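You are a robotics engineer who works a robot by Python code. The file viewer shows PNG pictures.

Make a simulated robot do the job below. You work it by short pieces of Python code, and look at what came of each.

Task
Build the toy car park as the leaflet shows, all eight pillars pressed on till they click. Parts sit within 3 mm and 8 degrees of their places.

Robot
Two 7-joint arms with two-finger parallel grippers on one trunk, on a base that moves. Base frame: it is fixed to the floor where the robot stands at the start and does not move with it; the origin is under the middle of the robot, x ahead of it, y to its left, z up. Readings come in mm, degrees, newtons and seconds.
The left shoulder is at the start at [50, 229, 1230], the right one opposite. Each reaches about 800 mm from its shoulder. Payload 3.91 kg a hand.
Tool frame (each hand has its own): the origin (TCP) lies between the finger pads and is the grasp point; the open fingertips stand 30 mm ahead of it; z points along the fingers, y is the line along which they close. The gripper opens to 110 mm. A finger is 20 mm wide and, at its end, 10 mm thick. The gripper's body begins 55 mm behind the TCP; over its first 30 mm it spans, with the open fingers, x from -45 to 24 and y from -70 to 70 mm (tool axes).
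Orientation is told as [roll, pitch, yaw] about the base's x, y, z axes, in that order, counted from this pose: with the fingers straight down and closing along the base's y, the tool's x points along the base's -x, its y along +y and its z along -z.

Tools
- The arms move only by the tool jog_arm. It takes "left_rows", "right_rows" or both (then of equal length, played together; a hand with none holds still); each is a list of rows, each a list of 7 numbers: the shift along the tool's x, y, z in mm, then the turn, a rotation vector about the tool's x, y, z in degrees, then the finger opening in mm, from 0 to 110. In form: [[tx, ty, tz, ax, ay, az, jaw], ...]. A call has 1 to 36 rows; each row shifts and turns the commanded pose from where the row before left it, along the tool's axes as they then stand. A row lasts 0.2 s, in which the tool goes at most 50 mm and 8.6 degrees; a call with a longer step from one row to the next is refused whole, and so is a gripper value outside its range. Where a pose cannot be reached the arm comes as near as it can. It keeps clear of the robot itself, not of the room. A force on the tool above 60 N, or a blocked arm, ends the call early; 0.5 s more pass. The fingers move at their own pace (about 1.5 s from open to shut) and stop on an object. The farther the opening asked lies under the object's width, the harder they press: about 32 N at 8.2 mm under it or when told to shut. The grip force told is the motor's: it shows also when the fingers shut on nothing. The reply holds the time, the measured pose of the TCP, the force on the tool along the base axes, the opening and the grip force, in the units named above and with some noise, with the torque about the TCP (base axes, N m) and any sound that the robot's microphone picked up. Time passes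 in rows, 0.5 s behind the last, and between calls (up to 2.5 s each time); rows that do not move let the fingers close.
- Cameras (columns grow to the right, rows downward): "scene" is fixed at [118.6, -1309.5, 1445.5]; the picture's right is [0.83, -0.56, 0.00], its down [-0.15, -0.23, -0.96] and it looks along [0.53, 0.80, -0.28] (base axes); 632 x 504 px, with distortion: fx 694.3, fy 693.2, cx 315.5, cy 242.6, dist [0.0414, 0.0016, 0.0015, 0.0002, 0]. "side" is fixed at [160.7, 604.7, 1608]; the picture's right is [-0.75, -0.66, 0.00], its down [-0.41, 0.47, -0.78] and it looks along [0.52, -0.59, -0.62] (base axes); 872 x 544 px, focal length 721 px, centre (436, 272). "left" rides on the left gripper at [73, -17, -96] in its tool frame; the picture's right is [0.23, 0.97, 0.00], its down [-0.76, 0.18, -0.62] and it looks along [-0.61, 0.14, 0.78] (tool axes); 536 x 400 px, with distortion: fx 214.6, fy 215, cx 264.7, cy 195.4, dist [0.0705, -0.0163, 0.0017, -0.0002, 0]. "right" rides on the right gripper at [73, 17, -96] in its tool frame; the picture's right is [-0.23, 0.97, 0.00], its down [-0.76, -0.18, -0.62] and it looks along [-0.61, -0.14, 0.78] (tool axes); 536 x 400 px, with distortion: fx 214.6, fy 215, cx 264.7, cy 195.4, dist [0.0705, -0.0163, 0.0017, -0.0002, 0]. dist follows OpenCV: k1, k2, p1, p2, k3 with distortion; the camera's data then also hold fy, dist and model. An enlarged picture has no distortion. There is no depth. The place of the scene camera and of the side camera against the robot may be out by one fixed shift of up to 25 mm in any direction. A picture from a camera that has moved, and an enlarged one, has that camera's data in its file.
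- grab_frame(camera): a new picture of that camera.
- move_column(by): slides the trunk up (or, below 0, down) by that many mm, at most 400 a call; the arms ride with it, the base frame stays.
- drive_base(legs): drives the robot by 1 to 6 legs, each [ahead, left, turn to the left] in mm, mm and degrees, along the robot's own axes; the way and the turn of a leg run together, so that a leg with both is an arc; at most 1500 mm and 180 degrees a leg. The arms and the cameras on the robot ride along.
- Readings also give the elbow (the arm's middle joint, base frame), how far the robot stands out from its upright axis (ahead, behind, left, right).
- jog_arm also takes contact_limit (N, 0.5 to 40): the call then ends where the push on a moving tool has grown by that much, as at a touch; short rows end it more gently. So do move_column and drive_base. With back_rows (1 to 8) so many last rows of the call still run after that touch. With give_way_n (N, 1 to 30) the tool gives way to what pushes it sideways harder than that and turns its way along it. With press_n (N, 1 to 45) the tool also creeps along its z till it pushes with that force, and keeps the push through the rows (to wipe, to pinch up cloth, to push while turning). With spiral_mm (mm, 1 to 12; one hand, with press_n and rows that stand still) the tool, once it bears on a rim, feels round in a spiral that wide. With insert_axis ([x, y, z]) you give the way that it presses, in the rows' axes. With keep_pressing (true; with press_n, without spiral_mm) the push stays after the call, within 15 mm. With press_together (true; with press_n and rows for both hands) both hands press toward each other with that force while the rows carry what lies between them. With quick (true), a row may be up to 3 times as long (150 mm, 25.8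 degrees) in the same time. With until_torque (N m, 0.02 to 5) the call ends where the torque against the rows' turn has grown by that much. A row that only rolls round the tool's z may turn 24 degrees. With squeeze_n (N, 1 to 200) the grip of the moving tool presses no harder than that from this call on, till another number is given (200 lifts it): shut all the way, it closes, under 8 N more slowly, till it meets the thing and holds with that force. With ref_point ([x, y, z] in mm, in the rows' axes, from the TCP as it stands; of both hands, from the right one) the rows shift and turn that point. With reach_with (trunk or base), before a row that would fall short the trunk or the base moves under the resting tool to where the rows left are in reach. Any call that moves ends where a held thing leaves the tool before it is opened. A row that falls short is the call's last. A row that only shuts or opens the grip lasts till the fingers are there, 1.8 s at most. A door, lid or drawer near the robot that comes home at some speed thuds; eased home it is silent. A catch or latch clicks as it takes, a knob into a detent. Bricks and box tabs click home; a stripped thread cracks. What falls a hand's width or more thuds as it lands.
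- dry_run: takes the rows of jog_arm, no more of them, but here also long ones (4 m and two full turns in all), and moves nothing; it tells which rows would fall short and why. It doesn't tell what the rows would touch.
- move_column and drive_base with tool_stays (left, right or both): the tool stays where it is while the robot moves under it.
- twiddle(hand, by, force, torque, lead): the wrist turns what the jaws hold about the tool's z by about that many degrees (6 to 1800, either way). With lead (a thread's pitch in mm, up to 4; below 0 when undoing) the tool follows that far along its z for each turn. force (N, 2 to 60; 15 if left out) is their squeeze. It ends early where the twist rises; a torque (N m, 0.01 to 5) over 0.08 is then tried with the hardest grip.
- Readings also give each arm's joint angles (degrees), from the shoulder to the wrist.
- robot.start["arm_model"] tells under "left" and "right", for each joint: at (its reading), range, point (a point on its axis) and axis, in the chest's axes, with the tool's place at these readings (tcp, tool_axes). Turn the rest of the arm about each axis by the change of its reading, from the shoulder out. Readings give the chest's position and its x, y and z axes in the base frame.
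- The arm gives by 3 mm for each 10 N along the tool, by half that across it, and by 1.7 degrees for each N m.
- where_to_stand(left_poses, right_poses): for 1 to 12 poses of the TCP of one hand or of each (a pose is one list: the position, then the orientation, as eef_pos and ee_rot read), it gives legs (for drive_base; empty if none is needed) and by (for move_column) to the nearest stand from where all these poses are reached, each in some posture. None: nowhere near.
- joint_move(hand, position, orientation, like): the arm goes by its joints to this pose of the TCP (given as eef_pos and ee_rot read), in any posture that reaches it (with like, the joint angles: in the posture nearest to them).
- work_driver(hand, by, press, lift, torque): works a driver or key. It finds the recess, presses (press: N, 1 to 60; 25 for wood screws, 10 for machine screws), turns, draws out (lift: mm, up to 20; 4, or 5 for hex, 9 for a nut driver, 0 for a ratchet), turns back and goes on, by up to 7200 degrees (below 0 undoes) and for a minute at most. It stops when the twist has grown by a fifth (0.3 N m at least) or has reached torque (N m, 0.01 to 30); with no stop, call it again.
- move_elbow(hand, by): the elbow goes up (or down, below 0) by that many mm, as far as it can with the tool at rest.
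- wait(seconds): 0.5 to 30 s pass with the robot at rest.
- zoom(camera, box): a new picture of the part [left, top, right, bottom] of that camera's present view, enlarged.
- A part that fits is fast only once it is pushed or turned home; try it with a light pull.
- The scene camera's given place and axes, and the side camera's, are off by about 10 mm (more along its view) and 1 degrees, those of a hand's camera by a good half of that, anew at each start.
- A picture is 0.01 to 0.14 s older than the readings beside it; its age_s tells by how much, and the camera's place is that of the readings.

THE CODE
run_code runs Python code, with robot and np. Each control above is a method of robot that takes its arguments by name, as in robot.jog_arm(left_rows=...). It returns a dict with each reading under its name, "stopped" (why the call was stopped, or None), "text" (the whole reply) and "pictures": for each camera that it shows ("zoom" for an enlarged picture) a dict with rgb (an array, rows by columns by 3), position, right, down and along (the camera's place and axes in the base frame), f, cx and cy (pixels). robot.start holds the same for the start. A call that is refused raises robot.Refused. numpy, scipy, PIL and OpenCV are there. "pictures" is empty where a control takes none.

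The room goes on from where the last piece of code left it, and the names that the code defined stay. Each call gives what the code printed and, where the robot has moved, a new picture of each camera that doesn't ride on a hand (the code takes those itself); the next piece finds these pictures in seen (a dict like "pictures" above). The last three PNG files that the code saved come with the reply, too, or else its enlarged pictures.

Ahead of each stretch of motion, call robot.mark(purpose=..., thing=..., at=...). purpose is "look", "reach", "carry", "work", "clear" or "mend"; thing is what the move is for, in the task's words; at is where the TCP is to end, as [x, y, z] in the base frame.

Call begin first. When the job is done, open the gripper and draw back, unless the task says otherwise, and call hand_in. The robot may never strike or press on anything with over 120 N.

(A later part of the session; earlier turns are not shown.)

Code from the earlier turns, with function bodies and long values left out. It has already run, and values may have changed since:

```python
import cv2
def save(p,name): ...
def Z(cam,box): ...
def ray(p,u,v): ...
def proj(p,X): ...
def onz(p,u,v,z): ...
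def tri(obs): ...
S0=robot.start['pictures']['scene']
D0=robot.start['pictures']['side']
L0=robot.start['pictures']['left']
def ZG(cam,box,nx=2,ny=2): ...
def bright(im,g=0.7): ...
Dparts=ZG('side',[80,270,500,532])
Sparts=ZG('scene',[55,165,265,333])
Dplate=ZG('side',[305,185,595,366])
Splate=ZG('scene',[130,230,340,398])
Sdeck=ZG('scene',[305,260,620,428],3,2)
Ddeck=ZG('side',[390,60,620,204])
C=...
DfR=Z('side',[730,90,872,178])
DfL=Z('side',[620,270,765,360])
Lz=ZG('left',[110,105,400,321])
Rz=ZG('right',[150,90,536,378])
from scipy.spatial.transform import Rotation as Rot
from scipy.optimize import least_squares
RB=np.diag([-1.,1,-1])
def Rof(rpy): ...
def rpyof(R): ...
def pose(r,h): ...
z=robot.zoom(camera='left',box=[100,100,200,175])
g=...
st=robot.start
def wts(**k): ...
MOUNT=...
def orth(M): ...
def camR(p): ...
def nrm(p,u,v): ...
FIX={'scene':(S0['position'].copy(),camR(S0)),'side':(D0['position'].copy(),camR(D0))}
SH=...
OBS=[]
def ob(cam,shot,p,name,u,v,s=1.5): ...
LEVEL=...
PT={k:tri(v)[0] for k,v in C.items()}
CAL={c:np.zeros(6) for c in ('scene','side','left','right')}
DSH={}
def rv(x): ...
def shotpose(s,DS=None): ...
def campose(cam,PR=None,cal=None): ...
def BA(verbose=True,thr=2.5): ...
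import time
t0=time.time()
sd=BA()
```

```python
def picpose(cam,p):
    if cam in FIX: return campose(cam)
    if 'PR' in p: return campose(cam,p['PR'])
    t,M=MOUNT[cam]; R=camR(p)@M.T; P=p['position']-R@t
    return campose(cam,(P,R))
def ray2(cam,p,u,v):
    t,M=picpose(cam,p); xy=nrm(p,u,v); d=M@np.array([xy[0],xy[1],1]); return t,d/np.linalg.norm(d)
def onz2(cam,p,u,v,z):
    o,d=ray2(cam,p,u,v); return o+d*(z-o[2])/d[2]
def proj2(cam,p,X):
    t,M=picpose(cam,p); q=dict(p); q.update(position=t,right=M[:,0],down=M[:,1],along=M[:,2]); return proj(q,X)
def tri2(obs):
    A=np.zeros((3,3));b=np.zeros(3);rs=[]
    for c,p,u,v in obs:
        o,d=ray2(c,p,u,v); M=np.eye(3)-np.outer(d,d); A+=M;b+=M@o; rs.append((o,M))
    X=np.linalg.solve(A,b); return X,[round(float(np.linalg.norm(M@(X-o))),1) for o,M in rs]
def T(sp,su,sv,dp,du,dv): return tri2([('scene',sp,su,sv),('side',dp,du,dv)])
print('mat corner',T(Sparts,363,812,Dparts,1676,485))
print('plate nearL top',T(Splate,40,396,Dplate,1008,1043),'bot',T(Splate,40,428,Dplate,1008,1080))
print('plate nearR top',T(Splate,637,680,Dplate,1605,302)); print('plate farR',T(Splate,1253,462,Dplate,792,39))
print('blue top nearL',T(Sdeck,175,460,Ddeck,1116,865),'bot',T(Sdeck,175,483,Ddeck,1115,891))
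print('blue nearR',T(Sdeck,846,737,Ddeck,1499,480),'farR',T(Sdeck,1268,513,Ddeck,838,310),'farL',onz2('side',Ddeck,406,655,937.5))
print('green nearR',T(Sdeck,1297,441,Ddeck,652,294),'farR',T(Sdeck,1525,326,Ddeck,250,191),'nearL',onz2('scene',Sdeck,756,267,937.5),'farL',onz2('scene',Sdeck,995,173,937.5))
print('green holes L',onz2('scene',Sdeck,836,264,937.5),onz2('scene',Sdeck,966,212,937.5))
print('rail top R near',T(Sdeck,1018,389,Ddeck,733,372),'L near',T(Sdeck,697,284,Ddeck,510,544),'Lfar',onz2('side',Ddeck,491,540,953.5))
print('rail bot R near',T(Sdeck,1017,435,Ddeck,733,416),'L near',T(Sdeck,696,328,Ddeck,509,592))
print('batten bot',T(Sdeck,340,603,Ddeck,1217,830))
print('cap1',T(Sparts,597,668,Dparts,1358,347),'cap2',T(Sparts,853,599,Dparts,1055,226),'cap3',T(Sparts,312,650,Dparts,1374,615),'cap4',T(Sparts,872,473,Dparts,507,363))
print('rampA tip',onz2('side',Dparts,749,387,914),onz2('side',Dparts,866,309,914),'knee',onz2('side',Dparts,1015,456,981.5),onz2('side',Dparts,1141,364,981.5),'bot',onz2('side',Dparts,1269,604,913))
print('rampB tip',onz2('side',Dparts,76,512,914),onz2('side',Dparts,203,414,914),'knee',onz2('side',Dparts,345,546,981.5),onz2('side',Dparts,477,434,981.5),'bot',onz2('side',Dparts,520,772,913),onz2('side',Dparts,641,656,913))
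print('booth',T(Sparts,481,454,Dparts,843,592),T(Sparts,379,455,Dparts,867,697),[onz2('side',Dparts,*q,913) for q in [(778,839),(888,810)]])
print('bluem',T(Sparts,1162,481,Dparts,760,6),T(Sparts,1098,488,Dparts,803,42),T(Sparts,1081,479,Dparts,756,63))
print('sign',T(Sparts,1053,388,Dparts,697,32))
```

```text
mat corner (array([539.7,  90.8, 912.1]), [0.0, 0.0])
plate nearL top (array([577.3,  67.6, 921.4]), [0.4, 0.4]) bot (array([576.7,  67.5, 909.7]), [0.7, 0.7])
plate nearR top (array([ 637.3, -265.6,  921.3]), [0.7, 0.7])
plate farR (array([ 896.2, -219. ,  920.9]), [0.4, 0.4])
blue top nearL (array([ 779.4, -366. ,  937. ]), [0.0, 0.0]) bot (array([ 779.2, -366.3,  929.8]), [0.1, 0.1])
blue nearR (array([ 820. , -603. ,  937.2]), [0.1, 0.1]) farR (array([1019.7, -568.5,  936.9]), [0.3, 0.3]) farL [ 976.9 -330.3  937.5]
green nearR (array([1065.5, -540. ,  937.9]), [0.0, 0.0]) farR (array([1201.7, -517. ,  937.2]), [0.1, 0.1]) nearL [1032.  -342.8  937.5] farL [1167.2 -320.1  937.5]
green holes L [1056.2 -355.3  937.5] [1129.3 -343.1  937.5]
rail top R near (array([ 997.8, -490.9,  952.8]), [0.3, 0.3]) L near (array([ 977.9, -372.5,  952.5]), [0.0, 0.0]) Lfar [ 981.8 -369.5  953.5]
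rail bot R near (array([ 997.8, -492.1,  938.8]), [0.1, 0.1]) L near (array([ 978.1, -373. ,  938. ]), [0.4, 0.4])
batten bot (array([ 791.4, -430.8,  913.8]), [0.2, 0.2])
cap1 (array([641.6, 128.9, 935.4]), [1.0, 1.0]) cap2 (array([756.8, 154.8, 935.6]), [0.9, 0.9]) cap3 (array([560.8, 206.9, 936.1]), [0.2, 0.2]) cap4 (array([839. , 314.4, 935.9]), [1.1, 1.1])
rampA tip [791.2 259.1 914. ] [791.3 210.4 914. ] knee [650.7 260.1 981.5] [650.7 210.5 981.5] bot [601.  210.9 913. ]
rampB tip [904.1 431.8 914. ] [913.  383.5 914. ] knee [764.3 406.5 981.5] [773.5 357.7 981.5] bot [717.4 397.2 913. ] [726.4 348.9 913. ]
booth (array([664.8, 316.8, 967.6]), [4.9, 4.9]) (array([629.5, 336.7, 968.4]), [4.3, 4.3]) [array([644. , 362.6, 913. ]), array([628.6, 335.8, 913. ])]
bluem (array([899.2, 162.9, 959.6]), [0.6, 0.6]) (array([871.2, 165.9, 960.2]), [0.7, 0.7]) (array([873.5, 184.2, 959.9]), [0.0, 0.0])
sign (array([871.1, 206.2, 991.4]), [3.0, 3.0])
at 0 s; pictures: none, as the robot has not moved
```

```python
def hgt(cam,p,bot,top,z0):
    B=onz2(cam,p,*bot,z0); o,d=ray2(cam,p,*top); s=((B-o)[:2]@d[:2])/(d[:2]@d[:2]); return (o+s*d)[2]
ZM=913
print('booth h',hgt('side',Dparts,(778,839),(751,727),ZM),hgt('side',Dparts,(888,810),(867,697),ZM))
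print('green h',hgt('side',Dparts,(1045,1003),(1032,902),ZM),hgt('side',Dparts,(1092,948),(1081,850),ZM))
def quad(pts,z):
    Q=np.array([onz2('side',Dparts,*q,z) for q in pts])[:,:2]
    e1=(Q[1]-Q[0]+Q[2]-Q[3])/2; e2=(Q[3]-Q[0]+Q[2]-Q[1])/2
    print(Q.mean(0),'e1',np.linalg.norm(e1).round(1),np.degrees(np.arctan2(e1[1],e1[0])).round(1),'e2',np.linalg.norm(e2).round(1),np.degrees(np.arctan2(e2[1],e2[0])).round(1)); return Q
Qb=quad([(730,620),(843,592),(867,697),(751,727)],965)
Qg=quad([(952,850),(1002,801),(1081,850),(1032,902)],960)
Qm=quad([(713,27),(760,6),(803,42),(756,63)],960)
a=Z('side',[200,262,300,335]); b=Z('scene',[205,215,265,275])
Dsign,Ssign=a,b
save(np.hstack([bright(a['rgb'],.6),np.pad(bright(b['rgb'],.6),((0,40),(0,0),(0,0)))]),'z1.png')
def topview(cam,p,z,x0,x1,y0,y1,s=2):
    xs=np.arange(x1,x0,-1/s); ys=np.arange(y1,y0,-1/s); X,Y=np.meshgrid(xs,ys,indexing='ij')
    uv=proj2(cam,p,np.stack([X.ravel(),Y.ravel(),np.full(X.size,z)],1)).reshape(*X.shape,2).astype(np.float32)
    return cv2.remap(p['rgb'],uv[...,0],uv[...,1],cv2.INTER_CUBIC)
tv=bright(topview('side',Dparts,913,500,950,60,480)).copy()
def px(X): return (int((480-X[1])*2),int((950-X[0])*2))
for k in ['red1','red2','red3','red4','yel1','yel2','yel3','yel4']: cv2.circle(tv,px(PT[k]),24,(255,255,255),1); cv2.putText(tv,k,px(PT[k]),0,.5,(0,0,0),1)
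for Q in (Qb,Qg,Qm): cv2.polylines(tv,[np.array([px(q) for q in Q])],True,(0,255,255),1)
save(tv,'z2.png')
```

```text
booth h 962.2845922767331 962.5079308602755
green h 957.5320866683963 956.2051222921463
[651.3 340.7] e1 31.3 -119.6 e2 39.0 150.7
[562.  340.7] e1 19.1 -83.5 e2 27.5 -173.1
[885.5 174. ] e1 18.4 -98.8 e2 27.5 174.7
at 0 s; pictures: z1.png, z2.png
```

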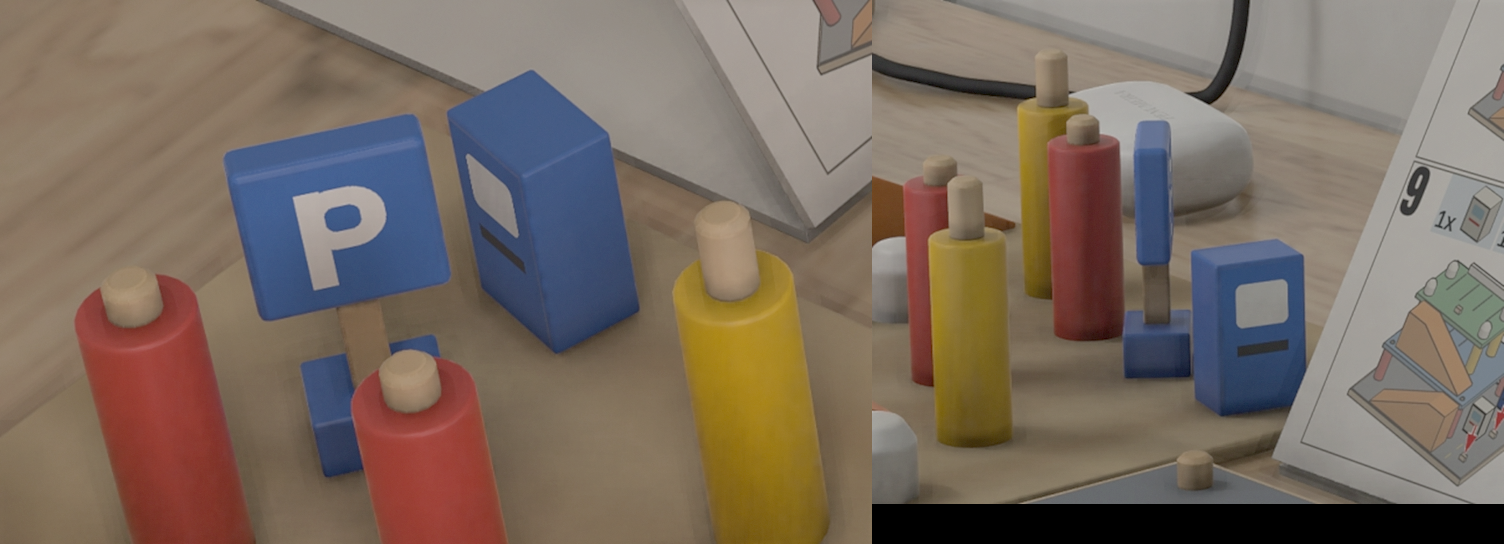

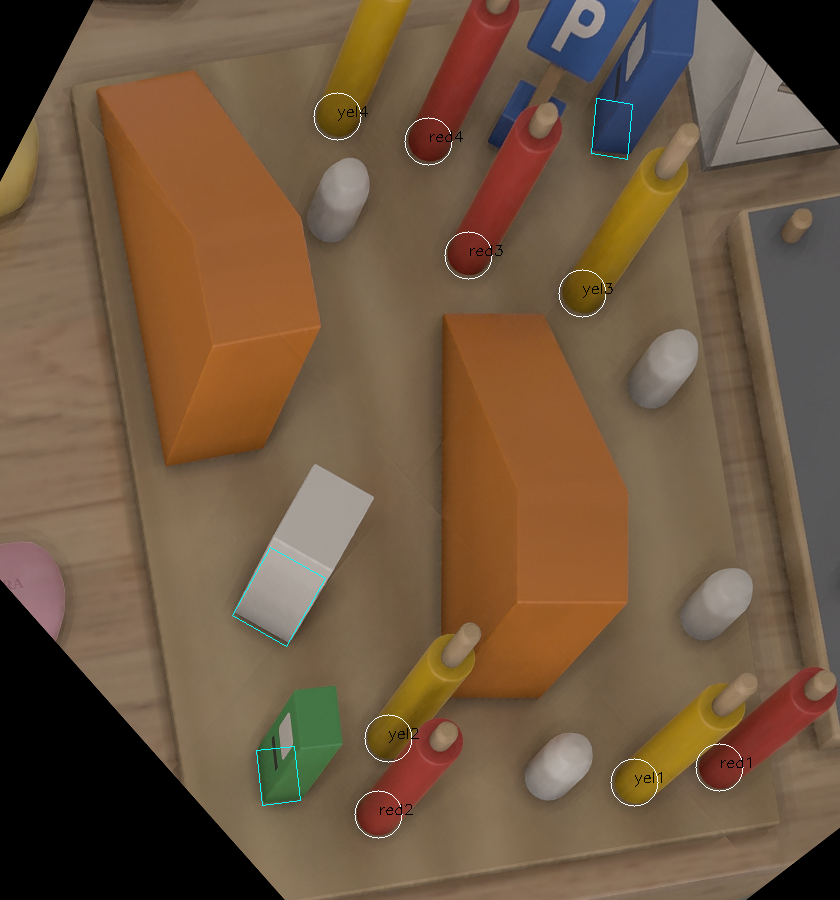

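```python
from scipy.spatial.transform import Slerp
AL=10.17
eu=np.array([np.cos(np.radians(AL)),np.sin(np.radians(AL)),0]); ev=np.array([-eu[1],eu[0],0]); ez=np.array([0,0,1.])
def uv(X): return np.array([X[:2]@eu[:2],X[:2]@ev[:2]])
def xyz(u,v,z): return u*eu+v*ev+z*ez
def Rz(a): return rv([0,0,a])
def Ry(yaw): return Rof([0,0,yaw])
def torows(P0,R0,Ps,Rs,Js):
    rows=[]
    for P,R,j in zip(Ps,Rs,Js):
        rows.append([float(a) for a in (*(R0.T@(P-P0)),*np.degrees(Rot.from_matrix(R0.T@R).as_rotvec()),j)]); P0,R0=P,R
    return rows
def plan(P0,R0,j0,wps,v=44,w=7.8,acc=2.0,hold=0):
    """wps: (P,R or None,jaw or None,blend radius). Smooth path, eased at both ends."""
    Ps=[np.array(P0,float)]+[np.array(q[0],float) for q in wps]; n=len(Ps)
    rad=[0]+[q[3] if len(q)>3 else 0 for q in wps]
    L=np.r_[0,np.cumsum([max(np.linalg.norm(Ps[i+1]-Ps[i]),1e-3) for i in range(n-1)])]
    s=np.linspace(0,L[-1],1500); Pd=np.stack([np.interp(s,L,[p[k] for p in Ps]) for k in range(3)],1)
    for i in range(1,n-1):
        r1=min(rad[i],(L[i]-L[i-1])*(1 if i==1 else .5 if rad[i-1] else 1)); r2=min(rad[i],(L[i+1]-L[i])*(.5 if rad[i+1] and i+1<n-1 else 1))
        if r1<=0 or r2<=0: continue
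        A=Ps[i]+(Ps[i-1]-Ps[i])*r1/(L[i]-L[i-1]); B=Ps[i]+(Ps[i+1]-Ps[i])*r2/(L[i+1]-L[i])
        m=(s>=L[i]-r1)&(s<=L[i]+r2); t=((s[m]-(L[i]-r1))/(r1+r2))[:,None]
        Pd[m]=(1-t)**2*A+2*t*(1-t)*Ps[i]+t**2*B
    kR=[(0,R0)]+[(L[i+1],q[1]) for i,q in enumerate(wps) if q[1] is not None]
    if kR[-1][0]<L[-1]: kR.append((L[-1],kR[-1][1]))
    sl=Slerp([k[0] for k in kR],Rot.from_matrix([k[1] for k in kR])); Rd=sl(s)
    kJ=[(0,j0)]+[(L[i+1],q[2]) for i,q in enumerate(wps) if q[2] is not None]
    dp=np.linalg.norm(np.diff(Pd,axis=0),axis=1); da=np.degrees((Rd[:-1].inv()*Rd[1:]).magnitude())
    c=np.r_[0,np.cumsum(np.maximum(np.maximum(dp/v,da/w),1e-9))]; Ct=c[-1]
    ta=min(acc,np.sqrt(Ct*acc)); Tt=Ct*acc/ta+ta if ta<acc else Ct+acc
    N=max(int(np.ceil(Tt)),1); tt=np.arange(1,N+1)*Tt/N; vm=ta/acc
    cc=np.where(tt<ta,tt**2/2/acc,np.where(tt>Tt-ta,Ct-(Tt-tt)**2/2/acc,ta**2/2/acc+(tt-ta)*vm))
    ss=np.clip(np.interp(cc,c,s),0,L[-1]); ss[-1]=L[-1]
    Po=np.stack([np.interp(ss,s,Pd[:,k]) for k in range(3)],1); Ro=list(sl(ss).as_matrix()); Jo=list(np.interp(ss,[k[0] for k in kJ],[k[1] for k in kJ]))
    Po=list(Po)
    for _ in range(hold): Po.append(Po[-1]);Ro.append(Ro[-1]);Jo.append(Jo[-1])
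    return torows(Ps[0],R0,Po,Ro,Jo),Po,Ro
def dry(hand,P0,R0,poses,stand=None,now=(0,0,0),dz=0):
    Ps=[];Rs=[]
    for P,yaw in poses:
        P=np.array(P,float); R=Ry(yaw) if np.isscalar(yaw) else yaw
        if stand is not None:
            Q=Rz(now[2]-stand[2]); P=Q@(P-[stand[0],stand[1],dz])+[now[0],now[1],0]; R=Q@R
        Ps.append(P);Rs.append(R)
    try: return robot.dry_run(**{hand+'_rows':torows(P0,R0,Ps,Rs,[60]*len(Ps))})['text']
    except Exception as e: return 'ERR '+str(e)
PL,RL=SH['L0'][1:3]; PR_,RR_=SH['R0'][1:3]
tg=dict(red1=((566,120,963),-80),red2=((543,291,963),15),red3=((822,246,963),30),red4=((879,265,963),70),yel4=((892,311,963),70),rampB=((786,385,975),10),green=((562,341,965),7),bluem=((885,174,965),-5),
 farR=((862,-120,972),10),farL=((825,91,972),10),nearL=((653,61,972),-40),nearL2=((690,60,1130),10),k3=((842,-194,975),-80),k1=((674,-224,975),-80))
for stand in [(270,-150,-25),(265,-120,-35)]:
    print('STAND',stand)
    for k,(P,y) in tg.items(): print(k,dry('left',PL,RL,[((P[0],P[1],1080),y),(P,y)],stand))
```

```text
STAND (270, -150, -25)
red1 left hand would fall short: row 1, 2 (row 1: joint 4 at its end (1 is at the shoulder); short by 170.0 mm and 33.0 degrees; the last pose is in reach with the trunk moved by -250.0 mm; with reach_with the robot looks for a place from which the rows are in reach)
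red2 left hand would fall short: row 1, 2 (row 1: joint 4 at its end (1 is at the shoulder); short by 320.0 mm and 29.0 degrees; another posture of the arm reaches the last pose; with reach_with the robot looks for a place from which the rows are in reach)
red3 every row is in reach
red4 every row is in reach
yel4 every row is in reach
rampB every row is in reach
green left hand would fall short: row 1, 2 (row 1: joint 4 at its end (1 is at the shoulder); short by 347.0 mm and 22.0 degrees; another posture of the arm reaches the last pose; with reach_with the robot looks for a place from which the rows are in reach)
bluem every row is in reach
farR every row is in reach
farL every row is in reach
nearL every row is in reach
nearL2 every row is in reach
k3 every row is in reach
k1 every row is in reach
STAND (265, -120, -35)
red1 left hand would fall short: row 1, 2 (row 1: joint 4 at its end (1 is at the shoulder); short by 209.0 mm and 31.0 degrees; the last pose is in reach with the trunk moved by -250.0 mm; with reach_with the robot looks for a place from which the rows are in reach)
red2 left hand would fall short: row 1, 2 (row 1: joint 4 at its end (1 is at the shoulder); short by 367.0 mm and 39.0 degrees; another posture of the arm reaches the last pose; with reach_with the robot looks for a place from which the rows are in reach)
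red3 every row is in reach
red4 every row is in reach
yel4 every row is in reach
rampB every row is in reach
green left hand would fall short: row 1, 2 (row 1: joint 4 at its end (1 is at the shoulder); short by 406.0 mm and 32.0 degrees; another posture of the arm reaches the last pose; with reach_with the robot looks for a place from which the rows are in reach)
bluem every row is in reach
farR every row is in reach
farL every row is in reach
nearL left hand would fall short: row 1, 2 (row 1: joint 4 at its end (1 is at the shoulder); short by 96.0 mm and 2.0 degrees; another posture of the arm reaches the last pose; with reach_with the robot looks for a place from which the rows are in reach)
nearL2 every row is in reach
k3 every row is in reach
k1 every row is in reach
at 0 s; pictures: scene, side
```

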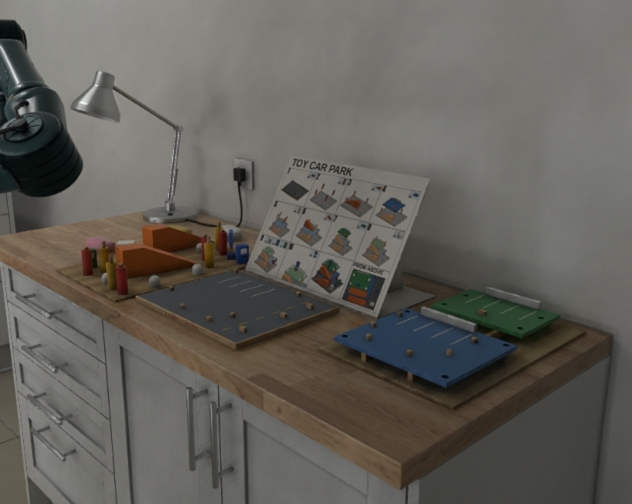

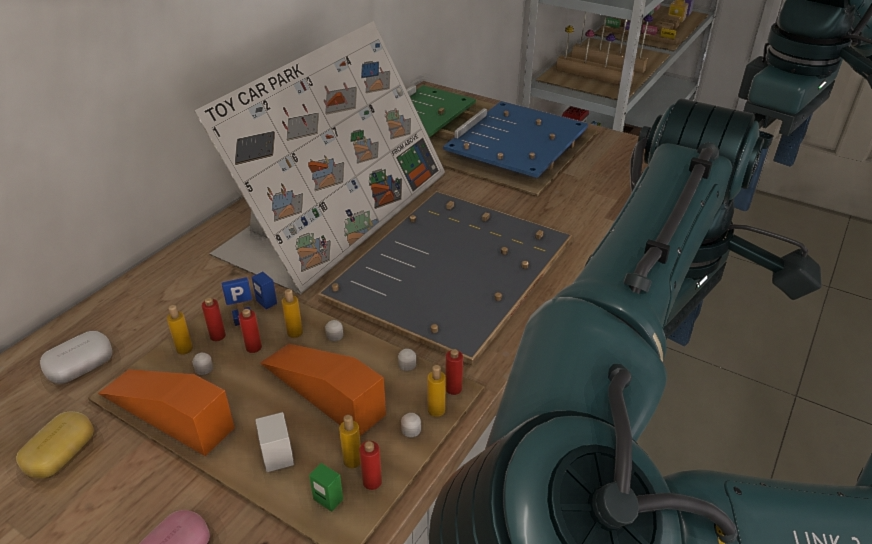

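```python
print('lamp base',onz2('scene',S0,170,213,920),'joint',[onz2('scene',S0,178,128,z) for z in (1150,1200)])
for z in (1280,1300,1320,1340): print('head',onz2('scene',S0,97,100,z), proj2('left',L0,onz2('scene',S0,97,100,z)))
stand=(253,-158,-8)
seq=[((566,120,1080),-60),((566,120,963),-80),((566,120,1020),-80),((653,61,1020),-70),((653,61,972),-70),((653,61,1070),-70),((543,291,1070),15),((543,291,963),15),((543,291,1080),15),((691,-151,1080),0),((691,-151,972),0),((691,-151,1080),0)]
print(dry('left',PL,RL,seq,stand))
seq=[((822,246,1080),30),((822,246,963),30),((822,246,1080),30),((862,-120,1080),0),((862,-120,972),0),((862,-120,1070),0),((879,265,1070),70),((879,265,963),70),((879,265,1070),70),((825,91,1070),30),((825,91,972),30)]
print(dry('left',PL,RL,seq,stand))
for d in (590,600,605,610,615): print(d,dry('left',PL,RL,[((50+d,229,1040),0)])[:90])
for d in (250,240,230,220): print(d,dry('left',PL,RL,[((50+d,229,1040),0)])[:90])
```

```text
lamp base [935.8 750.5 920. ] joint [array([1102.9, 1048.4, 1150. ]), array([ 925.9,  629.5, 1200. ])]
head [ 729.6  733.  1280. ] [[542.2 484.8]]
head [ 647.1  461.4 1300. ] [[443.9 517.9]]
head [ 564.7  189.9 1320. ] [[214.4 585. ]]
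head [ 482.2  -81.7 1340. ] [[12465.9 -7688.5]]
every row is in reach
every row is in reach
590 every row is in reach
600 every row is in reach
605 every row is in reach
610 every row is in reach
615 left hand would fall short: row 1 (row 1: the arm is stretched; short by 4.0 mm and 0.0 de
250 every row is in reach
240 every row is in reach
230 every row is in reach
220 left hand would fall short: row 1 (row 1: joint 4 at its end (1 is at the shoulder); short
at 0 s; pictures: scene, side
```

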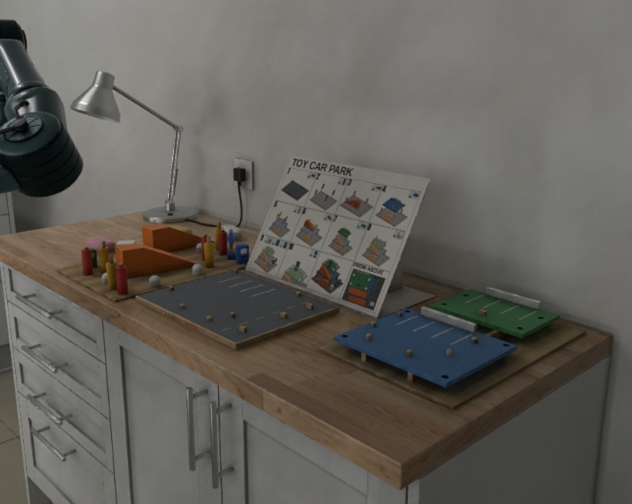

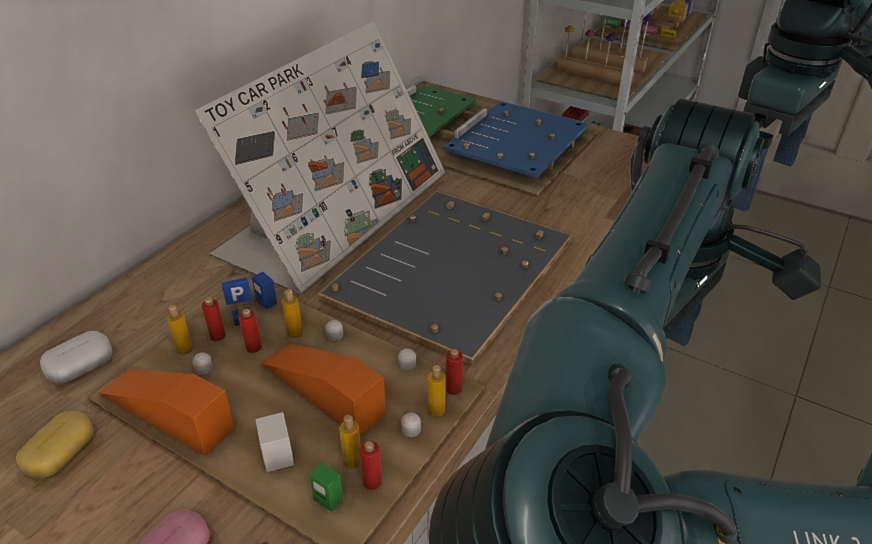

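```python
robot.mark(purpose='reach',thing='red pillar',at=[583,-25,1184])
r=robot.drive_base(legs=[[255,-150,-8]]); print(r['text'])
def grab(c): return robot.grab_frame(camera=c)['pictures'][c]
a=grab('left'); b=grab('right'); save(np.hstack([a['rgb'],b['rgb']]),'z1.png')
```

```text
time: 2.1
left_eef_pos: [577.2, -43.1, 1183.2]
left_ee_rot: [0.0, 0.0, -7.7]
left_contact_force: [-0.2, 0.7, 1.2]
left_ft_torque: [0.01, -0.05, -0.02]
left_width: 109.8
left_gripper_force: 0.1
left_joint angles: [120.5, 50.4, -91.9, 127.8, 118.7, -95.0, 78.5]
left_elbow: [541.9, 249.7, 1338.3]
right_eef_pos: [563.3, -319.6, 1243.6]
right_ee_rot: [0.0, -0.1, -7.9]
right_contact_force: [0.4, -0.7, 0.3]
right_ft_torque: [0.02, -0.02, -0.01]
right_width: 109.9
right_gripper_force: 0.0
right_joint angles: [102.6, 31.5, -63.3, 112.8, -65.1, 115.2, -90.5]
right_elbow: [508.5, -584.0, 1298.6]
trunk travel left (down, up): [-450.0, 53.0]
robot x, y, heading: [244.2, -169.0, -7.8]
stands out: [388.0, 295.0, 515.0, 443.0]
chest position: [246.2, -165.3, 1230.3]
chest axes: [[0.9905, -0.1374, 0.0009], [0.1374, 0.9905, -0.0007], [-0.0008, 0.0008, 1.0]]
at 2 s; pictures: scene, side, z1.png
```

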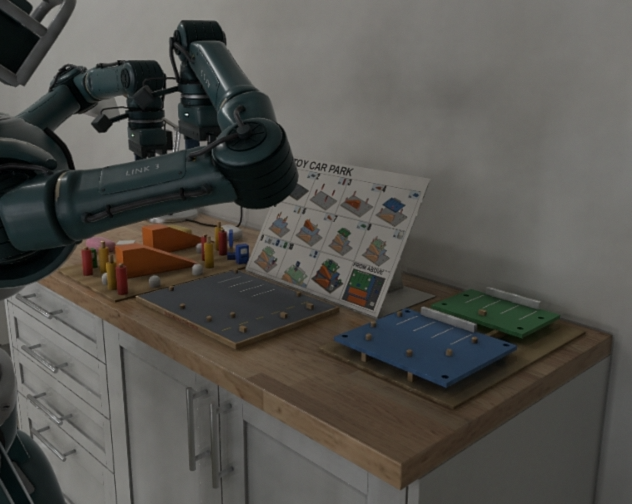

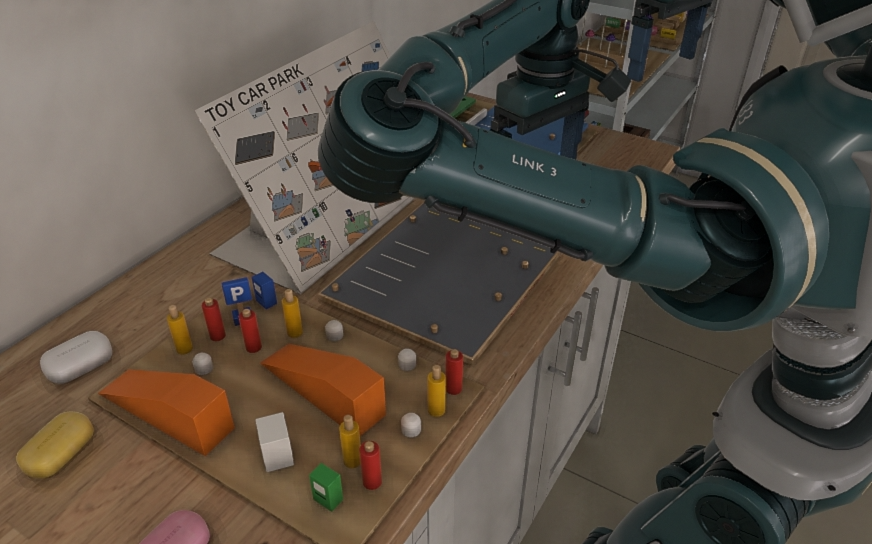

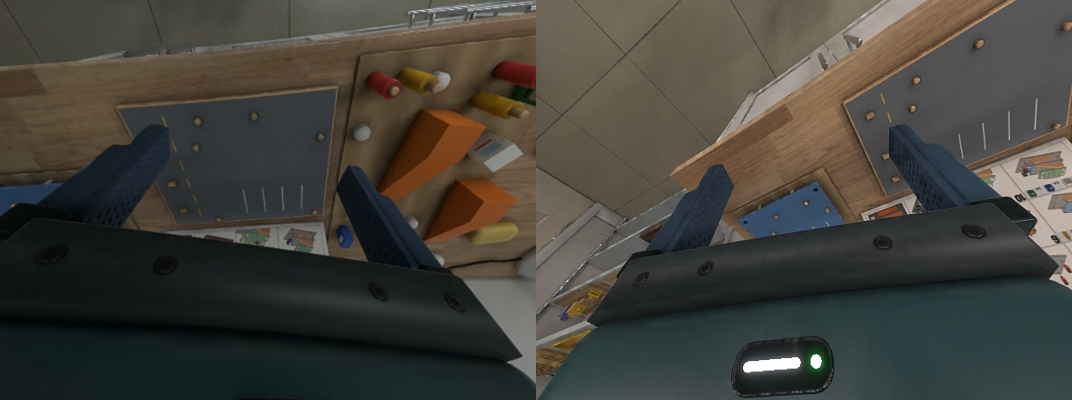

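```python
from scipy.ndimage import map_coordinates, gaussian_filter
LAST=r
SIZE={'scene':(632,504),'side':(872,544),'left':(536,400),'right':(536,400)}
def basepic(cam): return S0 if cam=='scene' else D0 if cam=='side' else grab(cam)
def Zat(cam,X,k=6,bp=None,PR=None):
    bp=bp or basepic(cam); W,H=SIZE[cam]
    if PR is not None: bp=dict(bp); bp['PR']=PR
    u,v=proj2(cam,bp,X)[0]; w,h=W/k/2,H/k/2
    u=min(max(u,w),W-w); v=min(max(v,h),H-h)
    p=Z(cam,[u-w,v-h,u+w,v+h])
    if PR is not None: p['PR']=PR
    return p
def rings(prof,n=48):
    a=np.arange(n)*2*np.pi/n
    return np.concatenate([np.stack([r_*np.cos(a),r_*np.sin(a),np.full(n,z)],1) for r_,z in prof])
def hullpts(uvs,step=2.0):
    h=cv2.convexHull(uvs.astype(np.float32))[:,0].astype(float); h=np.vstack([h,h[:1]])
    d=np.linalg.norm(np.diff(h,axis=0),axis=1); s=np.r_[0,np.cumsum(d)]
    n=int(np.clip(s[-1]/step,40,200)); t=(np.arange(n)+.5)*s[-1]/n
    q=np.stack([np.interp(t,s,h[:,0]),np.interp(t,s,h[:,1])],1)
    i=np.clip(np.searchsorted(s,t)-1,0,len(d)-1); e=np.diff(h,axis=0)[i]/d[i][:,None]; N=np.stack([e[:,1],-e[:,0]],1)
    N*=np.sign(((q-q.mean(0))*N).sum(1))[:,None]; return q,N
def feat(im,kind):
    f=im.astype(float)+4; s=f.sum(2)
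    if kind=='wood': return (f[...,0]-f[...,2])/s
    if kind=='red': return (f[...,0]-f[...,1])/s
    if kind=='yel': return (f[...,1]-f[...,2])/s
    if kind=='white': return (f[...,2]-f[...,0])/s
    if kind=='dark': return -np.log(s)/3
    if kind=='light': return np.log(s)/3
    if kind=='green': return (f[...,1]-f[...,0])/s
    if kind=='blue': return (f[...,2]-f[...,0])/s
def samp(F,q): return map_coordinates(F,[q[...,1],q[...,0]],order=1,mode='nearest')
def fitout(cam,p,X,model,kind,search=4.0):
    """2D shift of the model outline at X; returns corrected pixel of X, scale error in mm, rms px"""
    t,M=picpose(cam,p); mmpx=((X-t)@M[:,2])/p['f']
    q,N=hullpts(proj2(cam,p,X+model)); F=gaussian_filter(feat(p['rgb'],kind),1.0)
    S=int(search/mmpx)+1; st=max(1,S//14); g=np.arange(-S,S+1,st); G=np.stack(np.meshgrid(g,g),-1).reshape(-1,1,2)
    e=max(2,st*1.2,0.6/mmpx); sc=np.clip(samp(F,q+G-e*N)-samp(F,q+G+e*N),-.08,.12).mean(1); d=G[sc.argmax(),0].astype(float); gr=0
    for it in range(3):
        k=np.linspace(-1,1,41)*max(4,1.2/mmpx); pr=samp(F,(q+d+gr*N)[:,None]+k[None,:,None]*N[:,None]); dg=-np.gradient(pr,axis=1)
        mx=dg.max(1,keepdims=True); wg=np.clip(dg-.5*mx,0,None); off=(wg*k).sum(1)/(wg.sum(1)+1e-12); w=np.clip(mx[:,0]/(np.median(mx)+1e-9),0,1)
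        A=np.c_[N,np.ones(len(N))]; x=np.zeros(3)
        for _ in range(6):
            ww=w/(1+((off-A@x)/1.0)**2); x=np.linalg.lstsq(A*ww[:,None]**.5,off*ww**.5,rcond=None)[0]
        d+=x[:2]; gr+=x[2]
    vis=p['rgb'].copy(); vis=bright(vis,.6)
    for a in q+d: cv2.circle(vis,(int(round(a[0])),int(round(a[1]))),0,(0,255,255),-1)
    c=(q.mean(0)+d); rr=int(np.abs(q-q.mean(0)).max()*1.5); crop=cv2.getRectSubPix(vis,(2*rr,2*rr),(float(c[0]),float(c[1])))
    return proj2(cam,p,X)[0]+d,gr*mmpx,np.median(np.abs(off-A@x)),cv2.resize(crop,(200,200),interpolation=cv2.INTER_CUBIC),d*mmpx
def sheet(ims,name,n=7):
    while len(ims)%n: ims=ims+[np.zeros_like(ims[0])]
    save(np.vstack([np.hstack(ims[i:i+n]) for i in range(0,len(ims),n)]),name)
STUD=rings([(5.8,-8),(5.8,-1.5),(4.3,0)])
def getPR(r,h):
    P,R=pose(r,h); p=grab(h); t,M=MOUNT[h]; R2=camR(p)@M.T; P2=p['position']-R2@t
    return (P+P2)/2, orth(R+R2)
print(pose(r,'left')[0],getPR(r,'left')[0],pose(r,'right')[0],getPR(r,'right')[0])
SH['L1']=('left',*getPR(r,'left'),109.9); SH['R1']=('right',*getPR(r,'right'),109.9)
PS=['p_farL','p_nearL','p_r1','p_r2','p_nearR','p_farR']; ims=[]; NEW=[]
for cam,shot,pic in [('scene',None,Splate),('side',None,Dplate),('left','L1',None),('right','R1',None)]:
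    for n in PS:
        p=pic or Zat(cam,PT[n],PR=shotpose(shot))
        c,gr,e,im,dm=fitout(cam,p,PT[n],STUD,'wood',6); ims.append(im); print(cam,n,dm,round(gr,2),round(e,2)); NEW.append((cam,shot,p,n,c))
sheet(ims,'z1.png',6)
```

```text
[ 577.2  -43.1 1183.2] [ 577.5  -43.8 1183.8] [ 563.3 -319.6 1243.6] [ 563.8 -318.9 1244.2]
scene p_farL [-0.3  0.5] -1.08 0.3
scene p_nearL [-0.3  0.4] -0.92 0.36
scene p_r1 [-0.5 -0.3] -0.19 1.28
scene p_r2 [-0.3 -0.2] -0.18 1.36
scene p_nearR [-0.2 -0.3] -0.11 1.14
scene p_farR [ 0.8 -0.7] 0.12 0.88
side p_farL [-0.2 -0.5] -0.45 1.13
side p_nearL [ 0.  -0.4] -0.45 1.11
side p_r1 [ 0.1 -0.4] -0.45 1.13
side p_r2 [ 0.1 -0.5] -0.38 1.11
side p_nearR [ 0.2 -0.5] -0.38 1.12
side p_farR [ 0.  -0.6] -0.34 1.15
left p_farL [0.9 0.9] -0.55 0.48
left p_nearL [0.3 0.4] -0.61 0.21
left p_r1 [0.1 0.6] -0.66 0.19
left p_r2 [0.1 0.9] -0.61 0.28
left p_nearR [0. 1.] -0.61 0.37
left p_farR [0.3 1.7] -0.52 0.5
right p_farL [ 1.1 -0.8] -0.53 1.09
right p_nearL [-0.4 -0.4] -0.62 1.09
right p_r1 [-0.3 -0.1] -0.73 0.77
right p_r2 [0.1 0.1] -0.69 0.34
right p_nearR [0.4 0. ] -0.65 0.37
right p_farR [0.4 0.1] 0.16 1.27
at 2 s; pictures: z1.png
```

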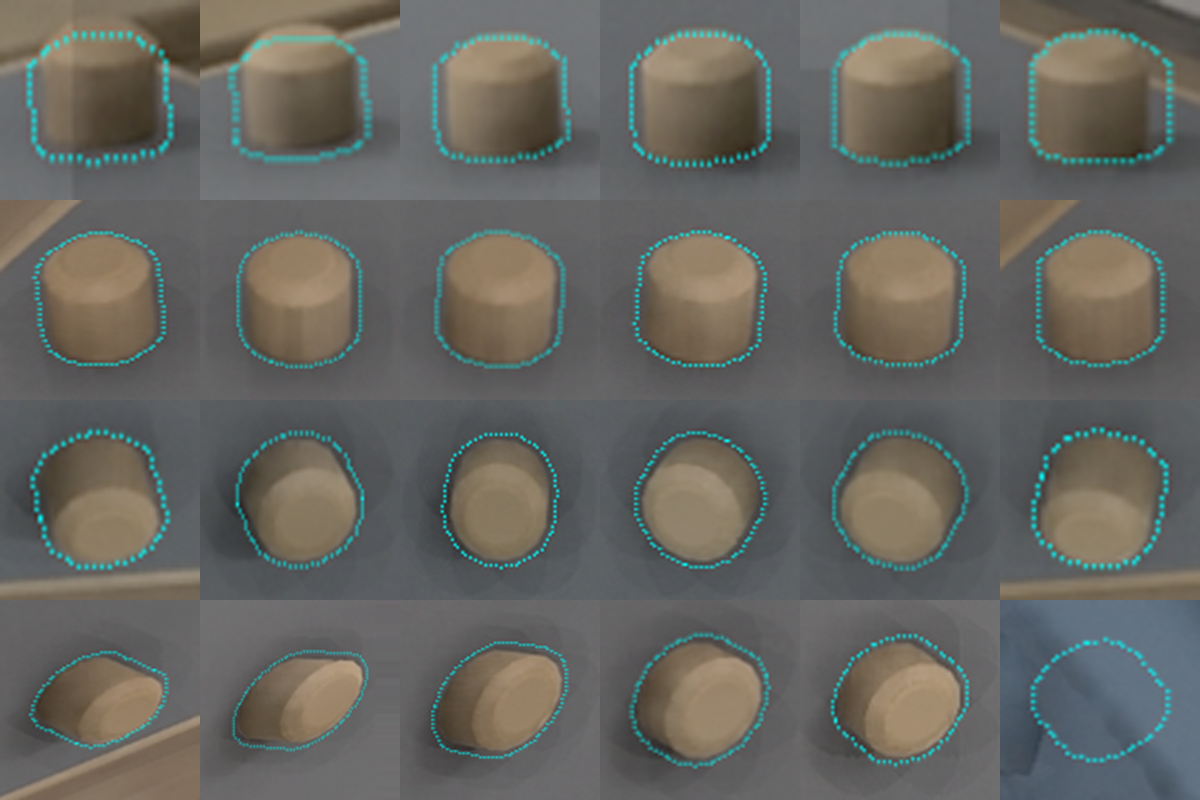

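```python
for h in (8,8.5,9,9.5):
    M_=rings([(5,-h),(5,-1.5),(3.5,0)]); print(h,[np.round(fitout(c,p,PT[n],M_,'wood',3)[1:3],2) .tolist() for c,s,p,n,_ in NEW[2:4]+NEW[8:10]+NEW[14:16]])
for rr in (10.5,11,11.5):
  for hh in (59,60,61):
    M_=rings([(rr,-7-hh),(rr,-7)]); print(rr,hh,[np.round(fitout(c,p,PT[n],M_,'red',3)[1:3],2).tolist() for c,p,n in [('side',Dparts,'red3'),('side',Dparts,'red4'),('scene',Sparts,'red2')]])
```

```text
8 [[0.22, 0.63], [0.25, 0.78], [0.21, 0.61], [0.27, 0.6], [0.13, 0.16], [0.18, 0.15]]
8.5 [[0.05, 0.43], [0.08, 0.44], [0.1, 0.3], [0.15, 0.3], [0.09, 0.22], [0.12, 0.13]]
9 [[-0.08, 0.14], [-0.05, 0.15], [-0.0, 0.16], [0.04, 0.11], [0.04, 0.23], [0.06, 0.18]]
9.5 [[-0.22, 0.19], [-0.18, 0.16], [-0.12, 0.3], [-0.07, 0.31], [-0.01, 0.25], [-0.01, 0.23]]
10.5 59 [[0.36, 0.25], [0.29, 0.18], [0.34, 0.2]]
10.5 60 [[0.28, 0.22], [0.22, 0.19], [0.24, 0.31]]
10.5 61 [[0.28, 0.23], [0.22, 0.21], [0.27, 0.28]]
11 59 [[-0.12, 0.37], [-0.21, 0.25], [-0.18, 0.23]]
11 60 [[-0.2, 0.17], [-0.27, 0.11], [-0.22, 0.13]]
11 61 [[-0.24, 0.24], [-0.31, 0.25], [-0.28, 0.28]]
11.5 59 [[-0.62, 0.45], [-0.72, 0.23], [-0.74, 0.23]]
11.5 60 [[-0.67, 0.21], [-0.74, 0.14], [-0.7, 0.26]]
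11.5 61 [[-0.75, 0.23], [-0.82, 0.23], [-0.78, 0.18]]
at 2 s; pictures: none, as the robot has not moved
```

```python
STUD=rings([(5,-9),(5,-1.5),(3.5,0)]); REDM=rings([(10.8,-67),(10.8,-7)]); YELM=rings([(10.8,-77),(10.8,-17)])
def drop(cam,shot,n):
    OBS[:]=[o for o in OBS if not(o[0]==cam and o[1]==shot and o[2]==n)]
def auto(cam,shot,n,model,kind,pic=None,add=True,s=0.7,search=4,k=6):
    p=pic or Zat(cam,PT[n],k=k,PR=shotpose(shot) if shot else None)
    c,gr,e,im,dm=fitout(cam,p,PT[n],model,kind,search); print(cam,shot,n,dm,round(gr,2),round(e,2))
    cv2.putText(im,n,(2,12),0,.45,(255,255,255),1)
    if add: drop(cam,shot,n); ob(cam,shot,p,n,*c,s)
    return im
drop('right','R0','rA_1')
ims=[]
for cam,s_,p,n,_ in NEW:
    if (cam,n) in [('right','p_farR'),('scene','p_farL'),('scene','p_nearL'),('scene','p_farR')]: continue
    ims.append(auto(cam,s_,n,STUD,'wood',p))
BS=['bs_farL','bs_nearL','bs_r1','bs_r2','bs_nearR','bs_farR']
for n in BS: ims.append(auto('scene',None,n,STUD,'wood',Sdeck)); ims.append(auto('side',None,n,STUD,'wood',Ddeck))
for n in ['bs_r1','bs_r2','bs_nearR','bs_nearL']: ims.append(auto('right','R1',n,STUD,'wood'))
for n in ['red1','red2','red3','red4']: ims.append(auto('side',None,n,REDM,'red',Dparts))
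for n in ['yel1','yel2','yel3','yel4']: ims.append(auto('side',None,n,YELM,'yel',Dparts))
for n in ['red1','red2','red4']: ims.append(auto('scene',None,n,REDM,'red',Sparts))
for n in ['yel1','yel3']: ims.append(auto('scene',None,n,YELM,'yel',Sparts))
ims.append(auto('left','L1','red1',REDM,'red')); ims.append(auto('left','L1','yel1',YELM,'yel'));ims.append(auto('left','L1','yel2',YELM,'yel'))
sheet(ims,'z1.png',9)
sd=BA()
for k in PS+['red1','red2','red3','red4','w1a']: print(k,PT[k],sd[2][k])
```

```text
scene None p_r1 [-0.4 -0.9] -0.08 0.14
scene None p_r2 [-0.4 -0.8] -0.05 0.15
scene None p_nearR [-0.3 -0.8] -0.01 0.19
side None p_farL [-0.3 -0.9] 0.01 0.14
side None p_nearL [-0.  -0.8] -0.01 0.12
side None p_r1 [ 0.1 -0.8] -0.0 0.16
side None p_r2 [ 0.1 -0.9] 0.04 0.11
side None p_nearR [ 0.2 -0.9] 0.01 0.11
side None p_farR [-0. -1.] -0.0 0.14
left L1 p_farL [1.  1.3] -0.03 0.09
left L1 p_nearL [0.4 0.6] 0.04 0.21
left L1 p_r1 [0.1 0.8] 0.04 0.23
left L1 p_r2 [-0.1  1.1] 0.06 0.18
left L1 p_nearR [-0.1  1.2] 0.02 0.14
left L1 p_farR [0.3 2. ] 0.0 0.17
right R1 p_farL [ 1.5 -0.6] -0.02 0.15
right R1 p_nearL [ 0.1 -0.4] -0.04 0.15
right R1 p_r1 [ 0. -0.] -0.06 0.21
right R1 p_r2 [0.3 0.2] 0.0 0.16
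right R1 p_nearR [0.6 0.2] -0.01 0.14
scene None bs_farL [ 0.1 -0.8] -0.04 0.13
side None bs_farL [ 0.1 -0.9] 0.0 0.11
scene None bs_nearL [ 0.  -0.7] -0.05 0.13
side None bs_nearL [ 0.1 -0.8] 0.02 0.11
scene None bs_r1 [ 0.1 -0.6] -0.03 0.08
side None bs_r1 [ 0.2 -0.8] 0.01 0.07
scene None bs_r2 [ 0.1 -0.5] -0.03 0.13
side None bs_r2 [ 0.3 -0.8] 0.0 0.08
scene None bs_nearR [ 0.1 -0.6] -0.05 0.18
side None bs_nearR [ 0.2 -0.8] -0.01 0.09
scene None bs_farR [ 0.2 -0.7] -0.07 0.14
side None bs_farR [ 0.1 -0.8] -0.08 0.22
right R1 bs_r1 [1.2 1.1] -0.01 0.05
right R1 bs_r2 [1.2 1.5] -0.03 0.06
right R1 bs_nearR [1.4 1.9] -0.05 0.1
right R1 bs_nearL [1.6 1.1] 0.02 0.07
side None red1 [ 0.  -0.4] -0.05 0.19
side None red2 [-0.6 -0.1] -0.02 0.17
side None red3 [-0.5 -0.5] -0.01 0.19
side None red4 [-0.3 -0.5] -0.07 0.14
side None yel1 [ 0.2 -0.5] 0.05 0.26
side None yel2 [-0.6 -0.2] -0.2 0.33
side None yel3 [-0.4 -0.6] -0.11 0.16
side None yel4 [-0.5 -0.5] -0.09 0.18
scene None red1 [-0.4 -0.2] -0.18 0.41
scene None red2 [-0.4 -0.6] -0.05 0.18
scene None red4 [-0.3 -0.5] -0.18 0.24
scene None yel1 [-1.5  1. ] -1.27 0.37
scene None yel3 [-0.3 -0.9] 0.04 0.27
left L1 red1 [-0.4 -0.1] -0.0 0.46
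left L1 yel1 [-0.5 -0.3] 0.05 0.7
left L1 yel2 [-0.3 -0.2] -0.04 0.49
rms 0.54
scene [  0.37  23.91 -17.53   0.4    0.21  -0.21] +- [2.21 2.33 1.72 0.05 0.09 0.05]
side [-4.95 12.39  6.01  0.13 -0.14 -0.22] +- [1.18 1.34 1.28 0.05 0.07 0.06]
left [-5.24  3.38  5.41 -0.29  0.11  0.44] +- [0.43 0.38 0.71 0.11 0.11 0.09]
right [-1.4  -2.4  -2.92 -0.32 -0.11  0.03] +- [0.48 0.38 0.78 0.1  0.09 0.09]
fing [ 9.64  0.23 29.99] +- [0.14 0.27 0.3 ]
  out ('scene', None, 'p_farL') [-0.5 -2.5]
  out ('scene', None, 'yel1') [ 3.7 -4.3]
p_farL [824.   92.2 930.7] [1.  0.7 0.9]
p_nearL [652.2  61.  930.6] [0.7 0.6 0.9]
p_r1 [628.1 -53.5 930.7] [0.7 0.5 0.9]
p_r2 [ 644.1 -142.2  930.8] [0.7 0.5 0.9]
p_nearR [ 690.4 -150.1  930.8] [0.8 0.5 0.9]
p_farR [ 862.3 -119.1  930.7] [1.1 0.7 0.9]
red1 [565.6 120.3 980.4] [0.6 0.6 0.8]
red2 [542.2 291.  980.4] [0.8 0.8 0.9]
red3 [821.8 246.5 980.4] [1.2 0.9 0.9]
red4 [878.2 266.2 980.4] [1.3 1.  0.9]
w1a [756.6  51.3 921.5] [1.  0.8 0.9]
at 2 s; pictures: z1.png
```

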